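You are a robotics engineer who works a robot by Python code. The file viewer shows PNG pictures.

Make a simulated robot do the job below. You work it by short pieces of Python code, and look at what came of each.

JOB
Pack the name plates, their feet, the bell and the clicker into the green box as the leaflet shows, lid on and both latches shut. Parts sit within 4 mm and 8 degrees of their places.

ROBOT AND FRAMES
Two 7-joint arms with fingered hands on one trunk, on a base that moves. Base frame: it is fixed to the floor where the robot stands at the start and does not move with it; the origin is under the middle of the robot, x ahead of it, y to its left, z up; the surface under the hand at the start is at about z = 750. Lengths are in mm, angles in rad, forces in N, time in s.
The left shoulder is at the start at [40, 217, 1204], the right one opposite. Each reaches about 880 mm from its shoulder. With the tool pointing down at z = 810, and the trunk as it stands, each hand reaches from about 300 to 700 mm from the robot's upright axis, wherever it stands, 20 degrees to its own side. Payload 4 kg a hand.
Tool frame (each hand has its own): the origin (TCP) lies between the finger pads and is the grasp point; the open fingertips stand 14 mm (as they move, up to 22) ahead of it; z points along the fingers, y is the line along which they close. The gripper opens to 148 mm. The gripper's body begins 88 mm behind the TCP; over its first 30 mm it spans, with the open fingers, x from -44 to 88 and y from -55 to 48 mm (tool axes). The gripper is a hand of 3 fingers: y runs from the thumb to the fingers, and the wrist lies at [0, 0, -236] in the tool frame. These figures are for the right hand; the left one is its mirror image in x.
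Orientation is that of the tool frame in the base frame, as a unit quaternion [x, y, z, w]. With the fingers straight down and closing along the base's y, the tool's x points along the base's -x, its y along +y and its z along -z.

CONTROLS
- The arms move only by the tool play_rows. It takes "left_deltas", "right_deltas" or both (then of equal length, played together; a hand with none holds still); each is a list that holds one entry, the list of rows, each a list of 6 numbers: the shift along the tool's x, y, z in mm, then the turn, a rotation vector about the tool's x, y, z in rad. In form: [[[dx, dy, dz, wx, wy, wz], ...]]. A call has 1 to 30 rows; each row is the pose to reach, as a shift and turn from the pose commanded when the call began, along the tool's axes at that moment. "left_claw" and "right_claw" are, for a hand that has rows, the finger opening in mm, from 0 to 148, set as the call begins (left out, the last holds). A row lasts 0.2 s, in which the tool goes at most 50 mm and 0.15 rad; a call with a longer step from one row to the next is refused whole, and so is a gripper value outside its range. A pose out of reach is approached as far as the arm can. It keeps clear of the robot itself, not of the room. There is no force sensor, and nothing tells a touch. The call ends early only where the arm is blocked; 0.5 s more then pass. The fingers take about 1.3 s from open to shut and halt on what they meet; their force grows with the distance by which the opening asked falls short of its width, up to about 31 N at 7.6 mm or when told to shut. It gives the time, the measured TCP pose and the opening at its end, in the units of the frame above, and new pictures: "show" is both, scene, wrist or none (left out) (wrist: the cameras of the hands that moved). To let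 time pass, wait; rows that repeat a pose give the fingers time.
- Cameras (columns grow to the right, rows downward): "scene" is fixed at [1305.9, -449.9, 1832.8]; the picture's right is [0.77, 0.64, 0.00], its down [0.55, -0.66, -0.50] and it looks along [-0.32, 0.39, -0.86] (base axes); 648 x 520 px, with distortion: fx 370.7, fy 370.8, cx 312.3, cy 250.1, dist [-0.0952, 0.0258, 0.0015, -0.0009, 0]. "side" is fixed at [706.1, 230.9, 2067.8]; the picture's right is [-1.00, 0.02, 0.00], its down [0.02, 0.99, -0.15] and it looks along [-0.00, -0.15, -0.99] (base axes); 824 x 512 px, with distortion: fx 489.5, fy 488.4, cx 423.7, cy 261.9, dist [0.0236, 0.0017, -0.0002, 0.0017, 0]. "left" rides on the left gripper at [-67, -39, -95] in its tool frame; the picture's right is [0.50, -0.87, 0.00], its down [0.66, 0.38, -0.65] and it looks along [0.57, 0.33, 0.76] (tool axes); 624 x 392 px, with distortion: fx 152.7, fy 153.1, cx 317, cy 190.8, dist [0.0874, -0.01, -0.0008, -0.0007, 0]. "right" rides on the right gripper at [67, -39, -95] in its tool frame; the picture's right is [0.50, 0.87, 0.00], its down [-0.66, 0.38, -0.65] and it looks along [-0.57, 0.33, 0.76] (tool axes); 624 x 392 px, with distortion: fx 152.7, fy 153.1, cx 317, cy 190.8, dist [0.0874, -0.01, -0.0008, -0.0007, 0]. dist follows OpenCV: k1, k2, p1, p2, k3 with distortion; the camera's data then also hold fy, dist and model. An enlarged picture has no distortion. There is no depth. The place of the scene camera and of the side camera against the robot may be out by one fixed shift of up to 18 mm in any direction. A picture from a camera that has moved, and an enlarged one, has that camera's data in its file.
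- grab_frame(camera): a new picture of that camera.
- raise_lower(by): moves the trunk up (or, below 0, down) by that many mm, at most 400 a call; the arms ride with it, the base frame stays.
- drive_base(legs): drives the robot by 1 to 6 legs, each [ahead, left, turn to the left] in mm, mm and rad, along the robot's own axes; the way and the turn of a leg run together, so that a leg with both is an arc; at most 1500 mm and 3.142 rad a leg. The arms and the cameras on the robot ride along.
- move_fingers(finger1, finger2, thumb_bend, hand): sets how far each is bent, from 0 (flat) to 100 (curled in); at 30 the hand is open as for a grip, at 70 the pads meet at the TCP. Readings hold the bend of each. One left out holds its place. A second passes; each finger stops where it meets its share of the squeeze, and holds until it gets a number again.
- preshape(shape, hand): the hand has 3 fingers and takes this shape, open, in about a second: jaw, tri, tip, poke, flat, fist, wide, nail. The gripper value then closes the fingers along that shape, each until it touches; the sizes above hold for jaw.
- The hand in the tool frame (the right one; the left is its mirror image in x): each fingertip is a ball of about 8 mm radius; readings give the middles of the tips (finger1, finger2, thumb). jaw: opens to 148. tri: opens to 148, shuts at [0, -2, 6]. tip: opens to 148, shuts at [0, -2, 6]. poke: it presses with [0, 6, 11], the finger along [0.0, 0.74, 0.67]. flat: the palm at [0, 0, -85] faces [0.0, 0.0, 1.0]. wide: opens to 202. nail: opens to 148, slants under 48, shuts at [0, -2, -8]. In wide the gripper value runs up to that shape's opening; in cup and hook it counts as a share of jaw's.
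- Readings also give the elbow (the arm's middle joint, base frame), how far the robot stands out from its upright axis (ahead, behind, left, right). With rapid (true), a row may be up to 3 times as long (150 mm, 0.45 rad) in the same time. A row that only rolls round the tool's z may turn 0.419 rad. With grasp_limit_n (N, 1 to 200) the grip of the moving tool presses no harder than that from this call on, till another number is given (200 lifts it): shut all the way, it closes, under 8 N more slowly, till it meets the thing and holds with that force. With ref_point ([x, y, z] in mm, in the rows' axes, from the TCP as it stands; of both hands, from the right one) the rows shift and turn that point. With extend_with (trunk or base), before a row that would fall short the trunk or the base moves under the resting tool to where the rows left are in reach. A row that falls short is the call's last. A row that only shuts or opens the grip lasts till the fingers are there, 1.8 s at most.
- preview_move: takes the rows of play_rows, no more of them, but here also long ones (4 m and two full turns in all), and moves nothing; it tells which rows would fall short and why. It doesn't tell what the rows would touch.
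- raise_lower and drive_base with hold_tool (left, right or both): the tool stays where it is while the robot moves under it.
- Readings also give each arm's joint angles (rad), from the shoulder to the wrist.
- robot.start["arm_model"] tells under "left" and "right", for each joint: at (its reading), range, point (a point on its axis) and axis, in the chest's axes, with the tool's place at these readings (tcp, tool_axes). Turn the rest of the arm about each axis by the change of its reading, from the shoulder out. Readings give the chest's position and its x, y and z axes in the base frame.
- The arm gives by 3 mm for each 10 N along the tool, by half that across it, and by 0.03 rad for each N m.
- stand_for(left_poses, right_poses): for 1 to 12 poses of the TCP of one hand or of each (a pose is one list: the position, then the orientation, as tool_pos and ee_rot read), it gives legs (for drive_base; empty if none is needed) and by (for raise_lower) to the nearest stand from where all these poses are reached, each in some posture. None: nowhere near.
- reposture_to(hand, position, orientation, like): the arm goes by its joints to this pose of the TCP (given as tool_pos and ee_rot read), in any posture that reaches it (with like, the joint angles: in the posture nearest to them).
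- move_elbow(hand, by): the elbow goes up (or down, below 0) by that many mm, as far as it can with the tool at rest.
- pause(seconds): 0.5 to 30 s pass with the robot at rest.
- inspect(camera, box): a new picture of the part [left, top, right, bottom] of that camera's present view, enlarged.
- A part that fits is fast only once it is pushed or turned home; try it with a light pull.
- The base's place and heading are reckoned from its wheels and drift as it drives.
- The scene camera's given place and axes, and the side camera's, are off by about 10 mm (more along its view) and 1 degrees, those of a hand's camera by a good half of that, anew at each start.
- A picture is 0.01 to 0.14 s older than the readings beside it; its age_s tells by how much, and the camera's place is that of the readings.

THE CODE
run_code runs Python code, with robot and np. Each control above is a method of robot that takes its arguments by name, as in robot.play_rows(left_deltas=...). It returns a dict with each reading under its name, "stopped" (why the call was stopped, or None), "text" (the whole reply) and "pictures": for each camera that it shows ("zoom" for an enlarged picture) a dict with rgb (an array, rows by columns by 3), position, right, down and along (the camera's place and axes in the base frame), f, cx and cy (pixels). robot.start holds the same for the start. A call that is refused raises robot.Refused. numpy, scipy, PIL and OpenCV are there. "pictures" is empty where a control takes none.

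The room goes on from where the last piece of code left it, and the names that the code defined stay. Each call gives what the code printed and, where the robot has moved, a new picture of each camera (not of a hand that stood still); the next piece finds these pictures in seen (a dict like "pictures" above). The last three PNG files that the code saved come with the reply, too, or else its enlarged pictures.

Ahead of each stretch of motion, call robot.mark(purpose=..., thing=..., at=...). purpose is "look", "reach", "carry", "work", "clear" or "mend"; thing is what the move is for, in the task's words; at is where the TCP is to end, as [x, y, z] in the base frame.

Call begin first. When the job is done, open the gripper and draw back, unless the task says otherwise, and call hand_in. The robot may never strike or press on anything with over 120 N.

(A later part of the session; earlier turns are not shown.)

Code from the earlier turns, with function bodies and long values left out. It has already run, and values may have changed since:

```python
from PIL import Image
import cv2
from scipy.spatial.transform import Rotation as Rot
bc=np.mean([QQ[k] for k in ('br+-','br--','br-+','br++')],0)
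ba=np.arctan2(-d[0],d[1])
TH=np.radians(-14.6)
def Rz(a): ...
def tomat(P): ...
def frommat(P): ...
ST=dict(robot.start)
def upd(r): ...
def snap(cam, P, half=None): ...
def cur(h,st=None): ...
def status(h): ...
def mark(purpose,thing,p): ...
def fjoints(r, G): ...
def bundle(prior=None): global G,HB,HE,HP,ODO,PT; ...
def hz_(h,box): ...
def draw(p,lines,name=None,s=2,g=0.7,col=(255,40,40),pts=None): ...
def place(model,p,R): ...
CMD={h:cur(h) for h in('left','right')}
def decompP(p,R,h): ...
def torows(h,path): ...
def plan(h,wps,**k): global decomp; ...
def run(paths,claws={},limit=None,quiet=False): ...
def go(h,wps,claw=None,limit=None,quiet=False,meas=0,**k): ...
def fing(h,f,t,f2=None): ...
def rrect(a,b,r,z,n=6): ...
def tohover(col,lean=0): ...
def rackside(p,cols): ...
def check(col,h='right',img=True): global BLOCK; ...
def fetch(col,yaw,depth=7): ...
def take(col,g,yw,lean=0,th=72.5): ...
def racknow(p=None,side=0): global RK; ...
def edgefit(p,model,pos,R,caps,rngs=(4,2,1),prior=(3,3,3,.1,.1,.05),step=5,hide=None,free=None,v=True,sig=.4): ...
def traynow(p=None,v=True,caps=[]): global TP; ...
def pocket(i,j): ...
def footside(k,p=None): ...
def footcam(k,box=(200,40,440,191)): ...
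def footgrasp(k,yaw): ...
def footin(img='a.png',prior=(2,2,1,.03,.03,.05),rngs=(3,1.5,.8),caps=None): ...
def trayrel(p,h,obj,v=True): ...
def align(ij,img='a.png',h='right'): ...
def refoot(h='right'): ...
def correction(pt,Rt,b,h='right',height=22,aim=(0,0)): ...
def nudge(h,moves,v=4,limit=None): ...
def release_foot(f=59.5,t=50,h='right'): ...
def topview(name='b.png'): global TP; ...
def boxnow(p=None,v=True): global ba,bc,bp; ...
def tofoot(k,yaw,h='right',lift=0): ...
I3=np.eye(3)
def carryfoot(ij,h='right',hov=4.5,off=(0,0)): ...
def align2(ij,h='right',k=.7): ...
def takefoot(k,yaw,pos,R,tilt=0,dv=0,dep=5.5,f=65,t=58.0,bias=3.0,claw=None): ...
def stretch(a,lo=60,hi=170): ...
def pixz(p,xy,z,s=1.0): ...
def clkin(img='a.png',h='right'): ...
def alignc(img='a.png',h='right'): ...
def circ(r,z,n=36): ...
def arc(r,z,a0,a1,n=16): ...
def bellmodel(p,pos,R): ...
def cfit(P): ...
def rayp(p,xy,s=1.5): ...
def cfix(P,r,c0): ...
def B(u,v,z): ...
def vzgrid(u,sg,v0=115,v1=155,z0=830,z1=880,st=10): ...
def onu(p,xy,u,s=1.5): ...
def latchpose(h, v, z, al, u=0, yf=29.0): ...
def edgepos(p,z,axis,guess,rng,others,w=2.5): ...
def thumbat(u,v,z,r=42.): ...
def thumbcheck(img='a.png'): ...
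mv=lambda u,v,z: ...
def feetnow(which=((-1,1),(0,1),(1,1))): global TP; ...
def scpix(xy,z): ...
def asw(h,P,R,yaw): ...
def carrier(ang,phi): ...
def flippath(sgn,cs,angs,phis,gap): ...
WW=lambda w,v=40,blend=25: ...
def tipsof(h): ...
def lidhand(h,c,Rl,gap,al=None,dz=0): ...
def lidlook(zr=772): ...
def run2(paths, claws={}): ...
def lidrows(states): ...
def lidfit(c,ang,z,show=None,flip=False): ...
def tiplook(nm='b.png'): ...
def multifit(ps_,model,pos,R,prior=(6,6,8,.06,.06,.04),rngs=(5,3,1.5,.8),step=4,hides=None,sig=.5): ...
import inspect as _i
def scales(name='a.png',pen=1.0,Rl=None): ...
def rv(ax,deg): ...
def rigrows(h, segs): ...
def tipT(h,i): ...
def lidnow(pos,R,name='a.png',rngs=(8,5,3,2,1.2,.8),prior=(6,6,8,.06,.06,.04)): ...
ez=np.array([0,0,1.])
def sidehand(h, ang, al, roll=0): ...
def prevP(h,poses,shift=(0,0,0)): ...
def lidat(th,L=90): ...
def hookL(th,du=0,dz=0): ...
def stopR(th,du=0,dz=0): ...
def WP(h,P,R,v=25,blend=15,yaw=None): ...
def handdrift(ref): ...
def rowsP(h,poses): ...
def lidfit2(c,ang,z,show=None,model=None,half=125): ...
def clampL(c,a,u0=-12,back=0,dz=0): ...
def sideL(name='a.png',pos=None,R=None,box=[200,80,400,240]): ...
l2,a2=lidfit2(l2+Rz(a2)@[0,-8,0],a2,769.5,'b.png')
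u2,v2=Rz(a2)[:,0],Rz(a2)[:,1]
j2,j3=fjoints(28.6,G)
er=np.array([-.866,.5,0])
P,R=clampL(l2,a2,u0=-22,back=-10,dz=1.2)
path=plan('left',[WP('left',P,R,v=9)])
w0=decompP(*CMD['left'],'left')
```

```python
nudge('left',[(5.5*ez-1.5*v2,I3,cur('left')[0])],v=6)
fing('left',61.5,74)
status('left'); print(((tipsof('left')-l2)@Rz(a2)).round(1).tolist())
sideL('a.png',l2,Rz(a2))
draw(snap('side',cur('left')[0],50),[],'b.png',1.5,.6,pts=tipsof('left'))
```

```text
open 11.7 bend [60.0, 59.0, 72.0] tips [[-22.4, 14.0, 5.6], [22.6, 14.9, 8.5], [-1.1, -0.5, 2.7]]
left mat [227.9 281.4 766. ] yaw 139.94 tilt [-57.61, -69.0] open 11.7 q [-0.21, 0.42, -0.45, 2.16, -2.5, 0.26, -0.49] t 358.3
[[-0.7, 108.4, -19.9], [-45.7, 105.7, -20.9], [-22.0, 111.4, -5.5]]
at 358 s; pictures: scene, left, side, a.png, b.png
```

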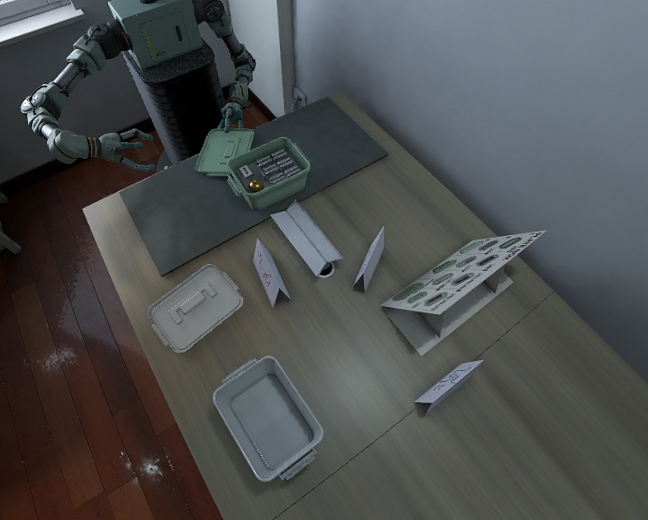

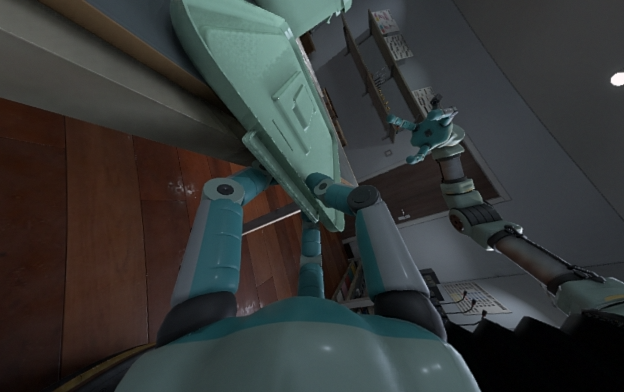

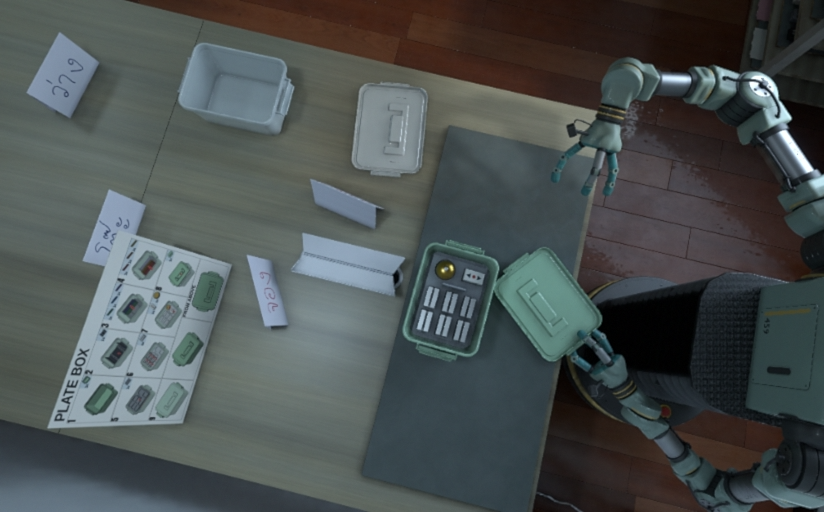

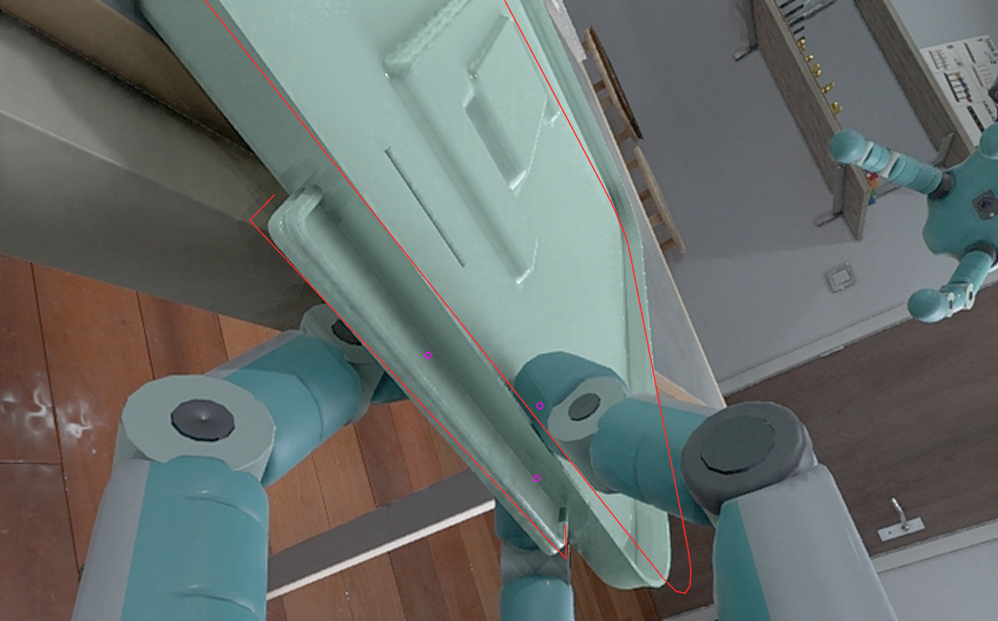

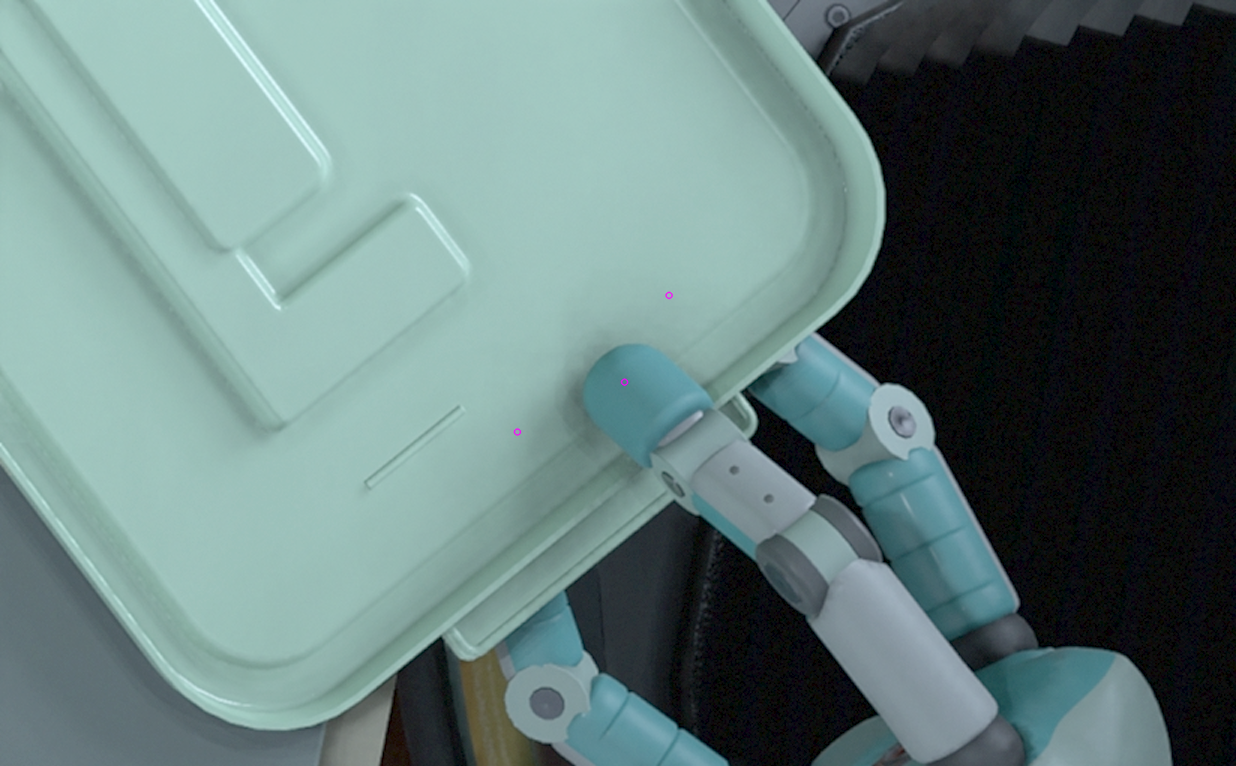

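```python
P,R=CMD['left']
mark('carry','lid',P+30*ez+4*v2)
go('left',[WP('left',P+30*ez+4*v2,R,v=9)])
print(ST['left_fingertips'],ST['left_bend'])
LM=[rrect(97,128.5,26,0)]+[np.array([[-41,s*129,-8],[-41,s*138,-8],[41,s*138,-8],[41,s*129,-8.]]) for s in (1,-1)]
draw(snap('scene',l2+30*ez,55),[],'b.png',1.5,.7)
pR=hz_('right',[250,20,420,190]); draw(pR,place(LM,l2+30*ez+4*v2,Rz(a2)),'c.png',1.5,.7)
sideL('a.png',l2+30*ez+4*v2,Rz(a2),box=[160,0,420,240])
```

```text
left mat [224.4 285.9 794.4] yaw 140.09 tilt [-57.66, -69.0] open 12.3 q [-0.23, 0.36, -0.36, 2.26, -2.52, 0.42, -0.55] t 359.8
  rows 4 err [-0.2  0.9 -0.4] [-0.16, -0.12, 0.26]
[[-22.4, 14.0, 5.6], [21.9, 13.9, 7.1], [-0.2, -3.0, 1.6]] [60.0, 60.0, 72.0]
at 360 s; pictures: scene, left, side, b.png, c.png, a.png
```

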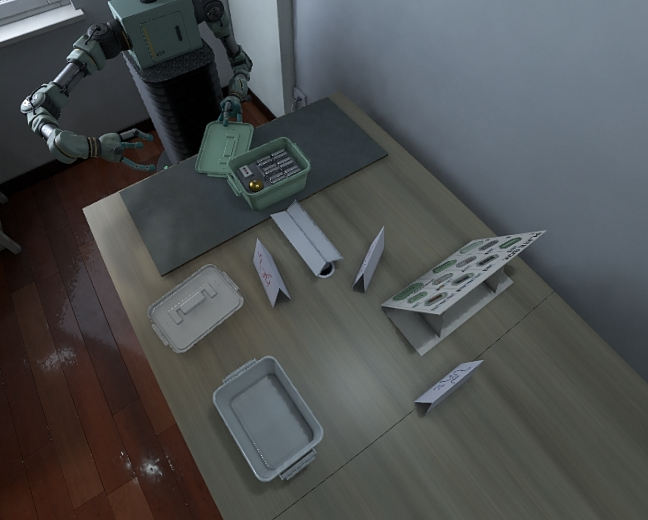

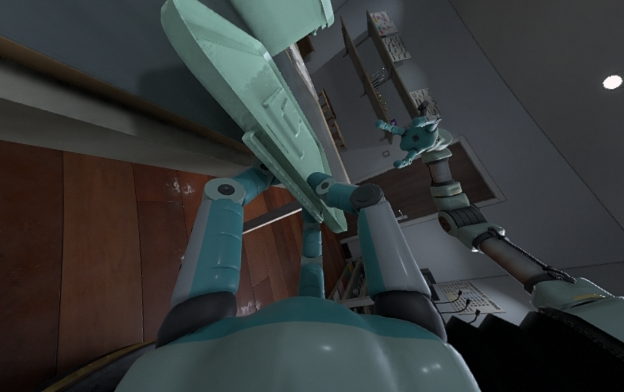

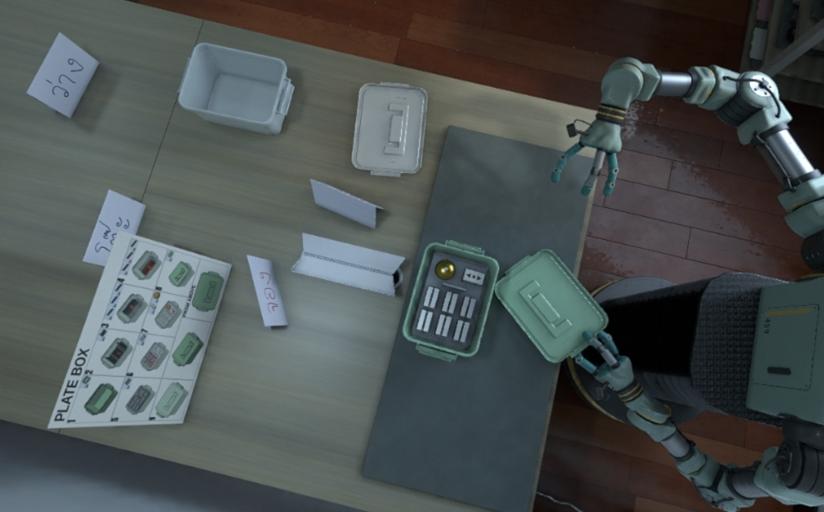

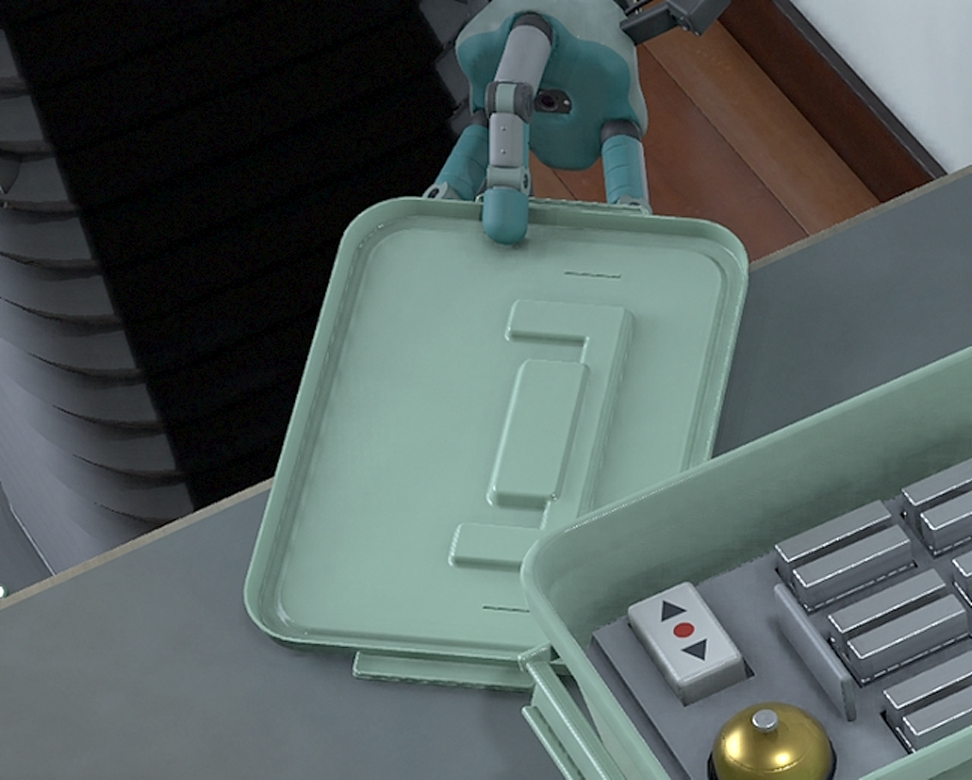

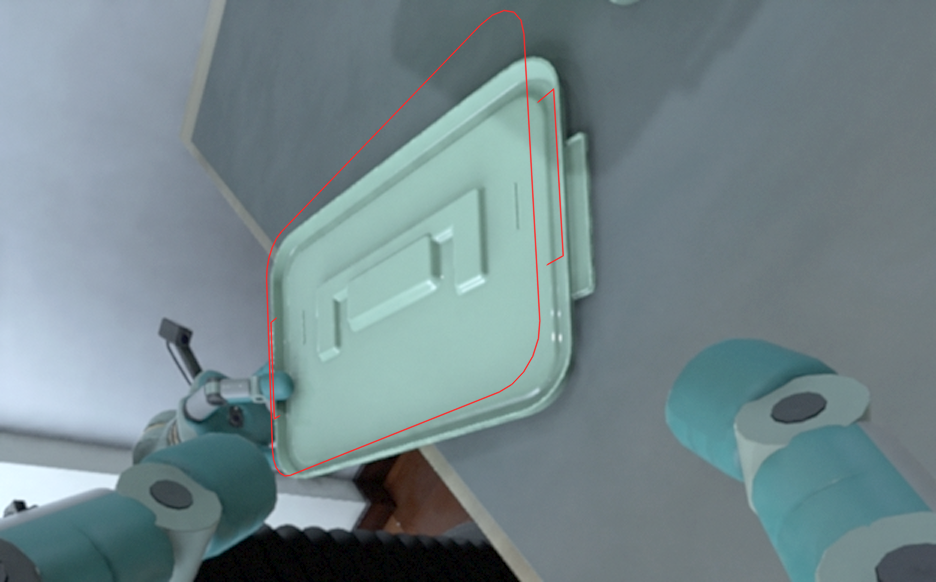

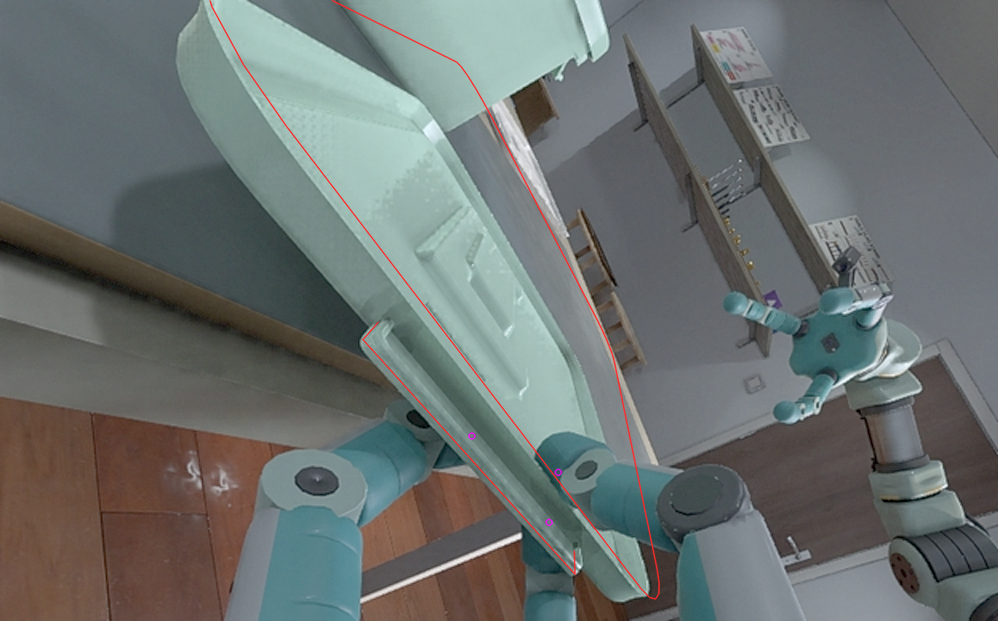

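```python
def lidpose(pos,R,cams=('side','scene','left','right'),name='c.png',rngs=(6,4,2.5,1.5,1),prior=(6,6,8,.08,.08,.04),model=None,boxR=[230,0,440,200],boxL=[160,0,420,240]):
    model=model or LM; ps=[]
    for c in cams:
        ps.append(snap('side',pos,125) if c=='side' else snap('scene',pos,60) if c=='scene' else hz_(c,boxL if c=='left' else boxR))
    pos,R=multifit(ps,model,pos,R,rngs=rngs,prior=prior)
    p0,R0=cur('left'); print('lid',tomat(pos).round(1),'axes',tomat(R.T).round(3).tolist())
    print('tips in lid',((tipsof('left')-pos)@R).round(1).tolist(),'lid v in tool',(R[:,1]@R0).round(3),'lid u in tool',(R[:,0]@R0).round(3))
    L=place(model,pos,R); ims=[cv2.resize(draw(p,L,None,1.3,.7),(800,520)) for p in ps]
    while len(ims)%2: ims.append(np.zeros_like(ims[0]))
    Image.fromarray(np.vstack([np.hstack(ims[i:i+2]) for i in range(0,len(ims),2)])).save(name)
    return pos,R
Rg=rv(u2,6.5)@Rz(a2); pg=l2+4*v2+15*ez
pg,Rg=lidpose(pg,Rg,name='a.png')
fing('left',None,82)
pg,Rg=lidpose(pg,Rg)
```

```text
lid [326.9 228.1 785.9] axes [[0.646, 0.763, -0.007], [-0.759, 0.643, 0.105], [0.085, -0.062, 0.994]]
tips in lid [[0.5, 108.9, -16.9], [-43.8, 107.2, -17.0], [-21.8, 114.5, -0.6]] lid v in tool [-0.  -0.1 -1. ] lid u in tool [-1.  0.  0.]
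open 11.3 bend [60.0, 60.0, 77.0] tips [[-20.9, 13.9, 8.6], [22.2, 13.7, 5.1], [0.8, 1.4, 0.2]]
lid [325.2 225.1 785.5] axes [[0.663, 0.748, -0.006], [-0.744, 0.66, 0.105], [0.082, -0.065, 0.994]]
tips in lid [[0.3, 106.8, -16.4], [-42.8, 108.9, -16.8], [-21.7, 115.7, -5.0]] lid v in tool [-0.  -0.1 -1. ] lid u in tool [-1.  0.  0.]
at 361 s; pictures: scene, side, a.png, c.png
```

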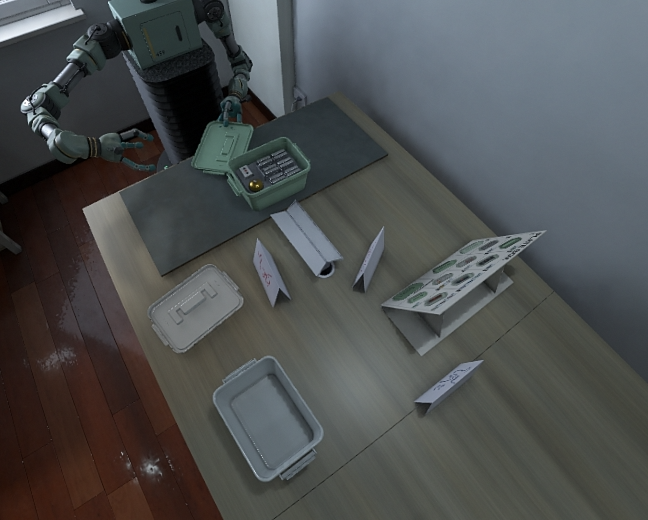

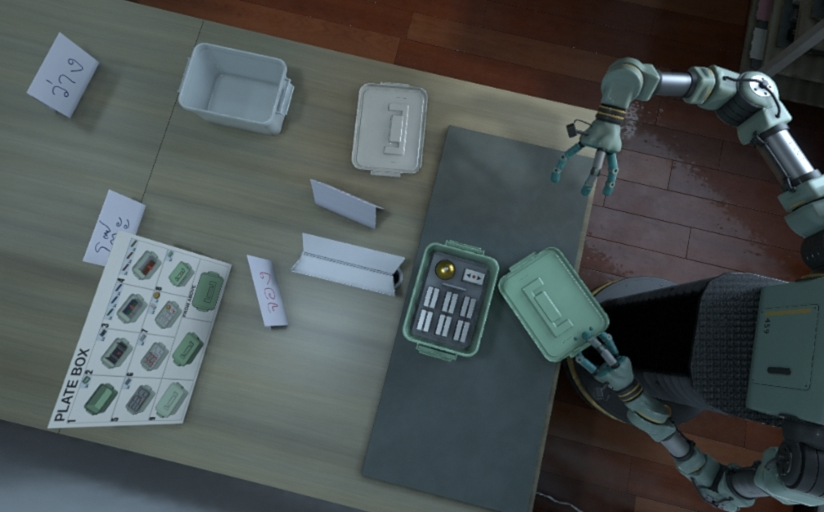

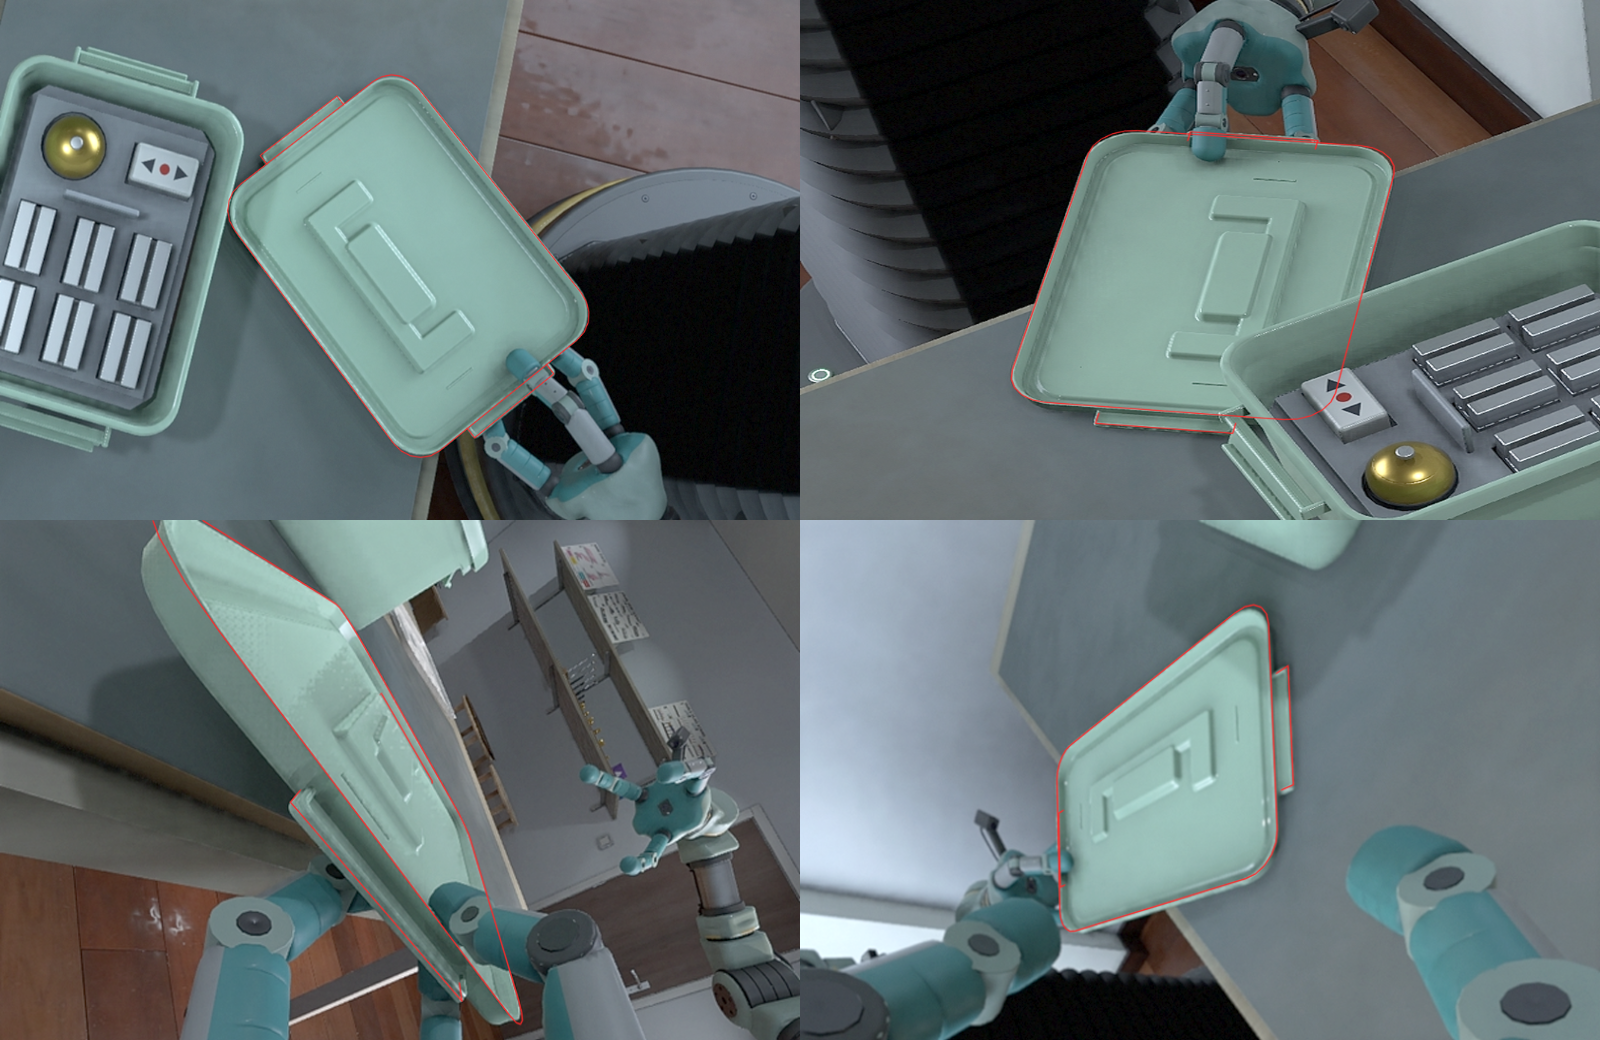

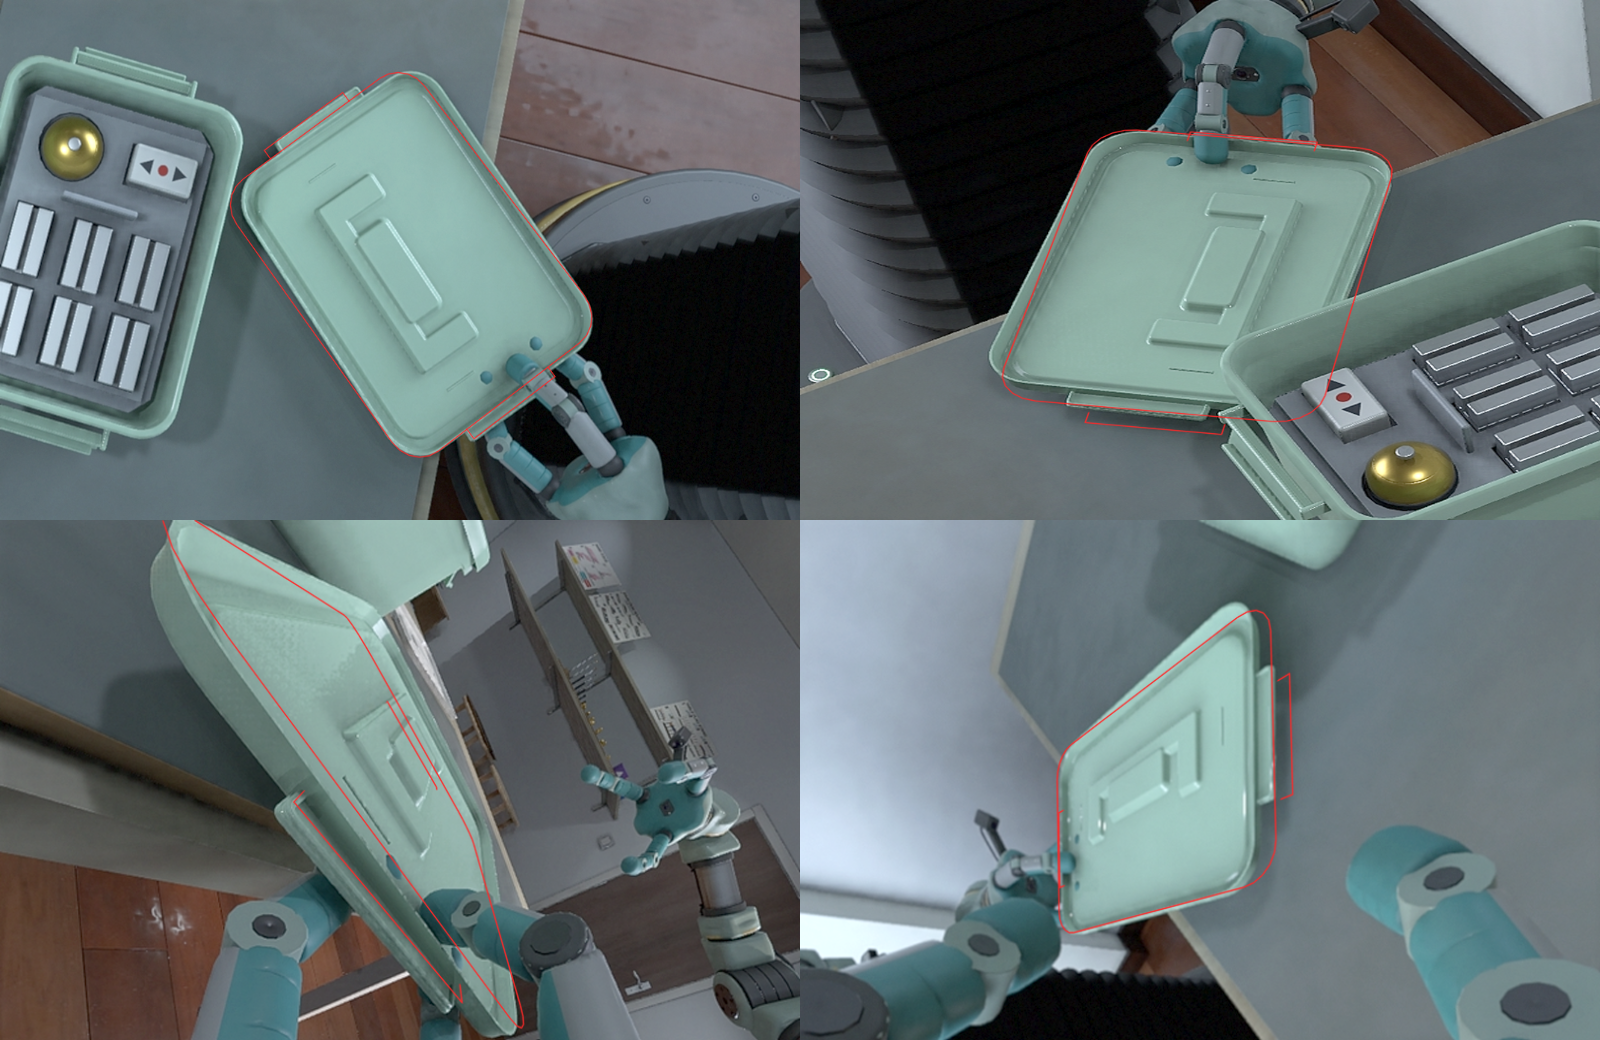

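```python
from scipy.interpolate import PchipInterpolator as PC
Rg0=rv(ez,-3)@rv(u2,3)@Rz(a2); pv=cur('left')[0]
pg,Rg=lidpose(pv+Rg0@[22,-116,8],Rg0,name='a.png')
def handpose(head,roll,al=90): return sidehand('left',TH+np.radians(head),al)@rv([0,0,1],-roll)
def timed(h,poses,vmax=30,wmax=.12,acc=10):
    ws=rowsP(h,poses); K=vmax/wmax
    ds=np.array([max(np.linalg.norm(a[0]-b[0]),K*Rot.from_matrix(a[1]@b[1].T).magnitude(),1e-6) for a,b in zip(poses[:-1],poses[1:])])
    v=np.full(len(poses),float(vmax)); v[0]=3; v[-1]=2
    for i in range(1,len(v)): v[i]=min(v[i],np.sqrt(v[i-1]**2+2*acc*ds[i-1]))
    for i in range(len(v)-2,-1,-1): v[i]=min(v[i],np.sqrt(v[i+1]**2+2*acc*ds[i]))
    t=np.r_[0,np.cumsum(ds/((v[1:]+v[:-1])/2))]; n=max(1,int(np.ceil(t[-1]))); ts=np.linspace(0,t[-1],n+1)[1:]
    return np.array([np.interp(ts,t,ws[:,k]) for k in range(6)]).T
P0=tomat(CMD['left'][0]); bh=np.degrees(ba-TH)
K=np.array([[0,*P0,50.3,0],[.2,230,298,900,45,0],[.42,290,330,965,25,35],[.7,355,358,1000,5,115],[1,378,365,1010,bh,180]])
f=PC(K[:,0],K[:,1:]); FL=[(frommat(k[:3]),handpose(k[3],k[4])) for k in f(np.linspace(0,1,300))]
p0,R0=cur('left'); outl=np.vstack([rrect(97,128.5,26,0),rrect(97,128.5,26,-12),[[41,-138,-12],[-41,-138,-12]]]); outl=np.vstack([a+(b-a)*t for a,b in zip(outl[:-1],outl[1:]) for t in (0,.25,.5,.75)])
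lt=(pg+outl@Rg.T-p0)@R0
for dro in (0,15,30):
    m=[]
    for P,R in FL[::5]:
        X=P+(lt@rv([1,0,0],dro).T)@R.T; Bx=(X-np.r_[bc[:2],0])@Rz(ba)
        d=np.linalg.norm(np.maximum(np.c_[np.abs(Bx[:,0])-94,np.abs(Bx[:,1])-145,Bx[:,2]-880],0),axis=1).min(); m.append((d,X[:,2].min()-757))
    m=np.array(m); print(dro,'box',m[:,0].min().round(0),'mat',m[12:,1].min().round(0),'end low',(m[-1,1]+757).round(0))
path=timed('left',FL); print(len(path))
idx=np.unique(np.linspace(0,len(path)-1,30).round().astype(int)); print(robot.preview_move(left_deltas=[torows('left',path[idx])])['text'][:500])
```

```text
lid [321.9 224.9 794.4] axes [[0.683, 0.731, 0.003], [-0.731, 0.683, 0.007], [0.003, -0.007, 1.0]]
tips in lid [[-0.2, 105.6, -14.8], [-43.4, 106.6, -14.6], [-22.3, 112.7, -2.3]] lid v in tool [-0.1 -0.  -1. ] lid u in tool [-1.   0.   0.1]
0 box 16.0 mat 114.0 end low 1004.0
15 box 20.0 mat 115.0 end low 942.0
30 box 6.0 mat 92.0 end low 883.0
34
every row is in reach
left fingertips at the last pose, as now bent (base frame): [[435.0, 253.0, 1024.0], [477.0, 244.0, 1025.0], [458.0, 255.0, 1012.0]]
at 361 s; pictures: scene, side, a.png
```

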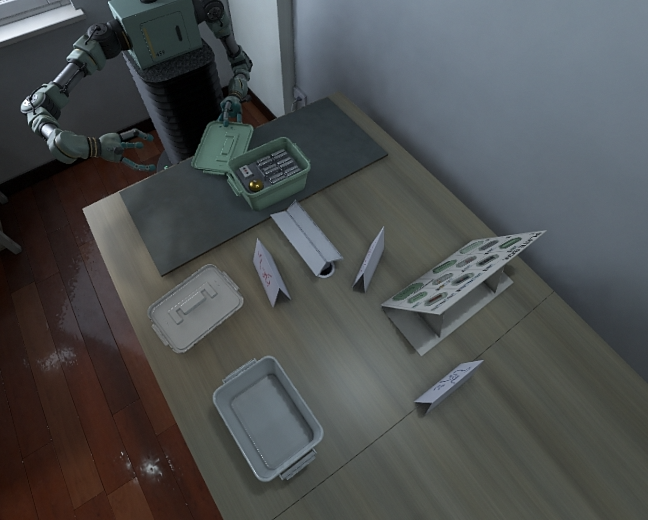

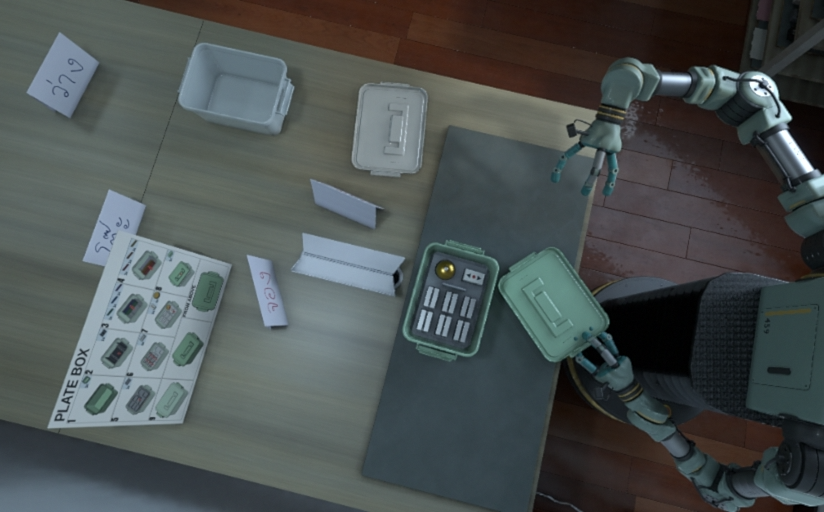

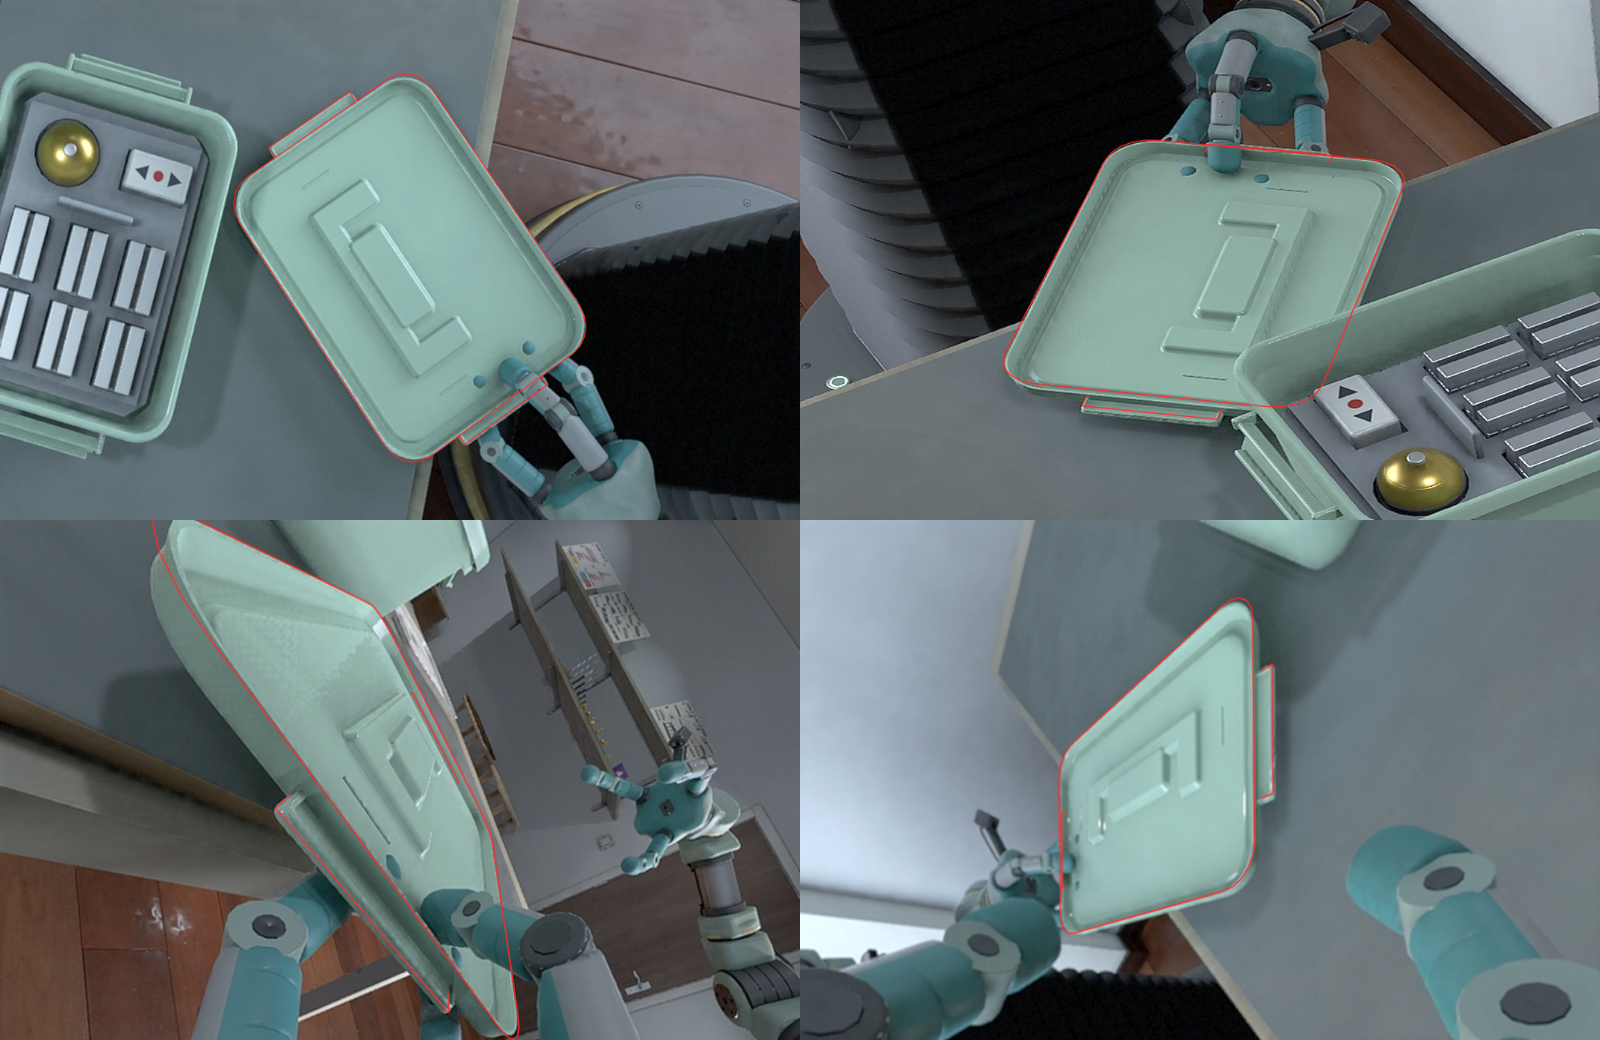

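```python
path=timed('left',FL,vmax=34,wmax=.14,acc=10); print(len(path))
mark('carry','lid',path[-1])
run({'left':path}); print(ST['left_fingertips'],ST['left_bend'],tomat(ST['left_elbow']))
draw(snap('scene',cur('left')[0]+frommat([0,-100,-20]),70),[],'b.png',1.5,.7)
sideL('a.png',box=[160,0,460,260])
draw(hz_('right',[150,20,450,210]),[],'c.png',1.5,.7);
```

```text
30
left mat [ 378.6  365.2 1009.2] yaw 267.98 tilt [-90.01, 2.91] open 16.9 q [0.92, 0.54, -0.37, 1.29, -1.46, 1.73, 1.51] t 367.3
  rows 30 err [ 0.6  0.2 -0.8] [-0.02, -0.12, -0.22]
[[-28.2, 18.5, 5.0], [20.5, 20.0, 5.6], [-0.2, 6.7, -5.7]] [56.0, 59.0, 83.0] [129.5 628.6 904.8]
at 367 s; pictures: scene, left, side, b.png, a.png, c.png
```

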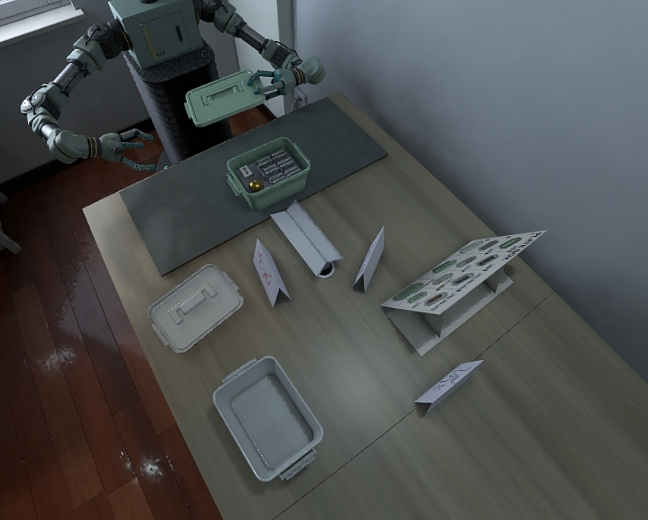

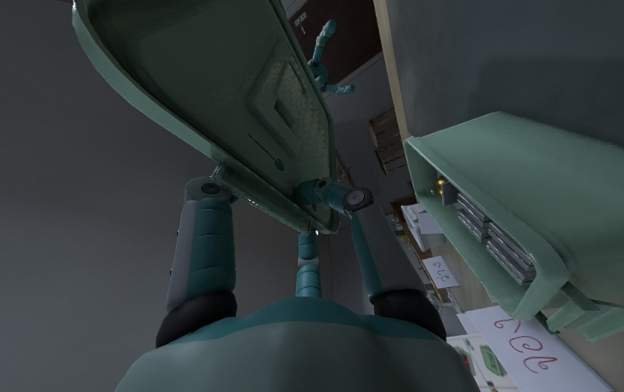

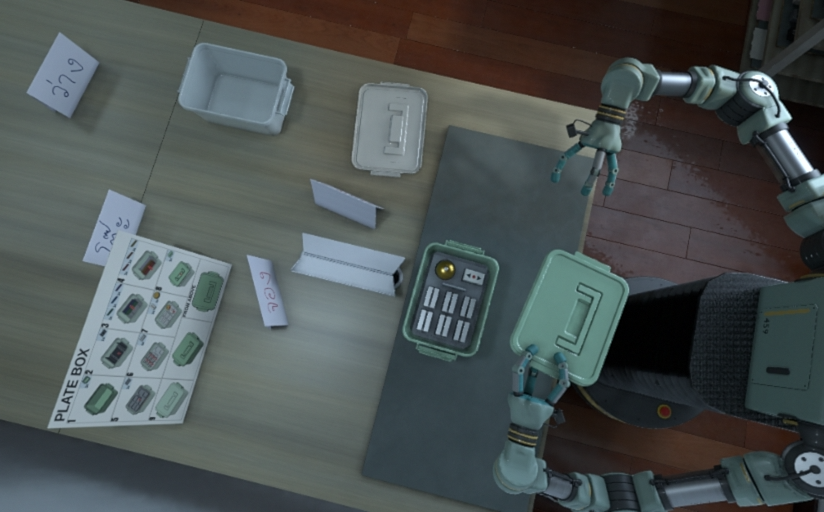

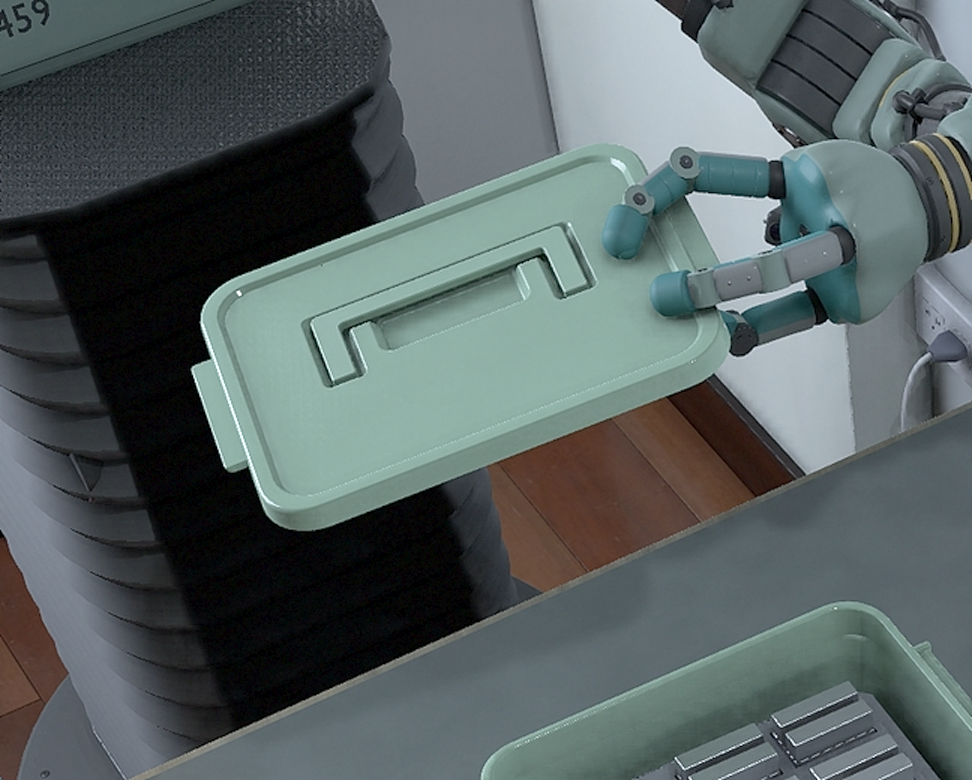

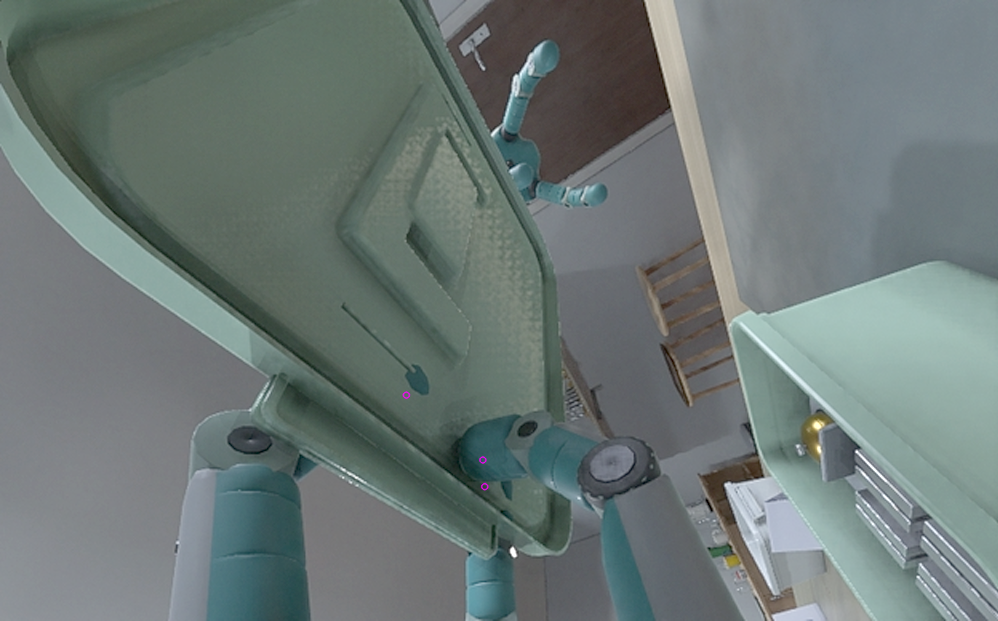

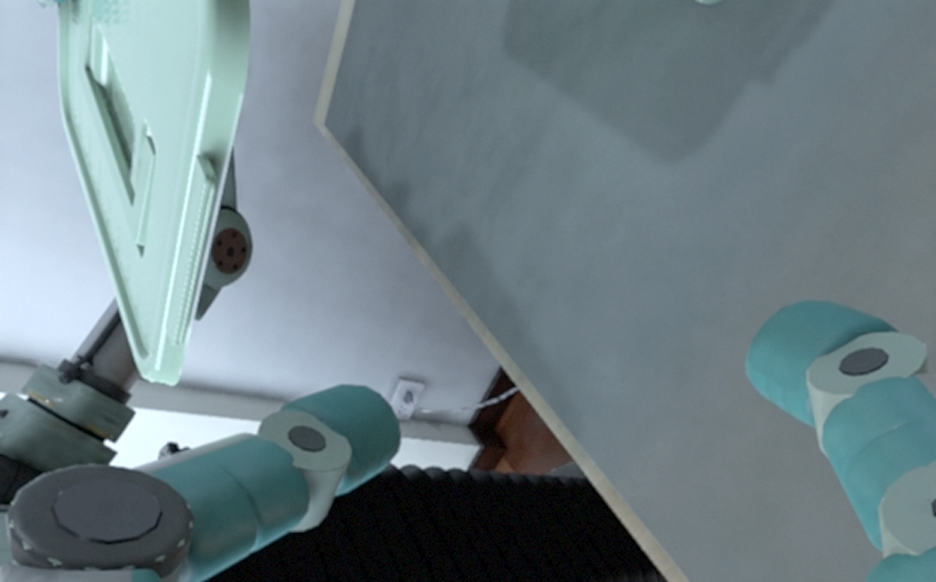

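```python
pS=snap('side',cur('left')[0]+frommat([-30,-110,-10]),125); draw(pS,[],'a.png',1.5,.7)
# lid frame from here on: u away from the robot, v to the left, z up, origin in the plane of the skirt's edge
LT=[rrect(97,128.5,28,0)]+[np.array([[-41,s*129,8],[-41,s*138,8],[41,s*138,8],[41,s*129,8.]]) for s in (1,-1)]
p0,R0=cur('left')
best=None
pL=hz_('left',[120,0,460,260])
Rg=Rz(TH+np.radians(-12))@rv([1,0,0],10); pg=p0+R0@[0,6.7,-5.7]-Rg@[24,115,3]
pg,Rg=lidpose(pg,Rg,cams=('side','scene','left'),model=LT,rngs=(14,10,6,4,2.5,1.5,1),prior=(10,10,10,.15,.15,.1),boxL=[120,0,460,260])
```

```text
lid [ 330.2  269.8 1000. ] axes [[0.979, -0.203, -0.024], [0.204, 0.973, 0.11], [0.0, -0.113, 0.994]]
tips in lid [[0.4, 96.0, 17.2], [48.5, 104.0, 19.1], [26.5, 110.0, 4.4]] lid v in tool [ 0.2  0.1 -1. ] lid u in tool [ 1.  -0.   0.2]
at 367 s; pictures: a.png, c.png
```

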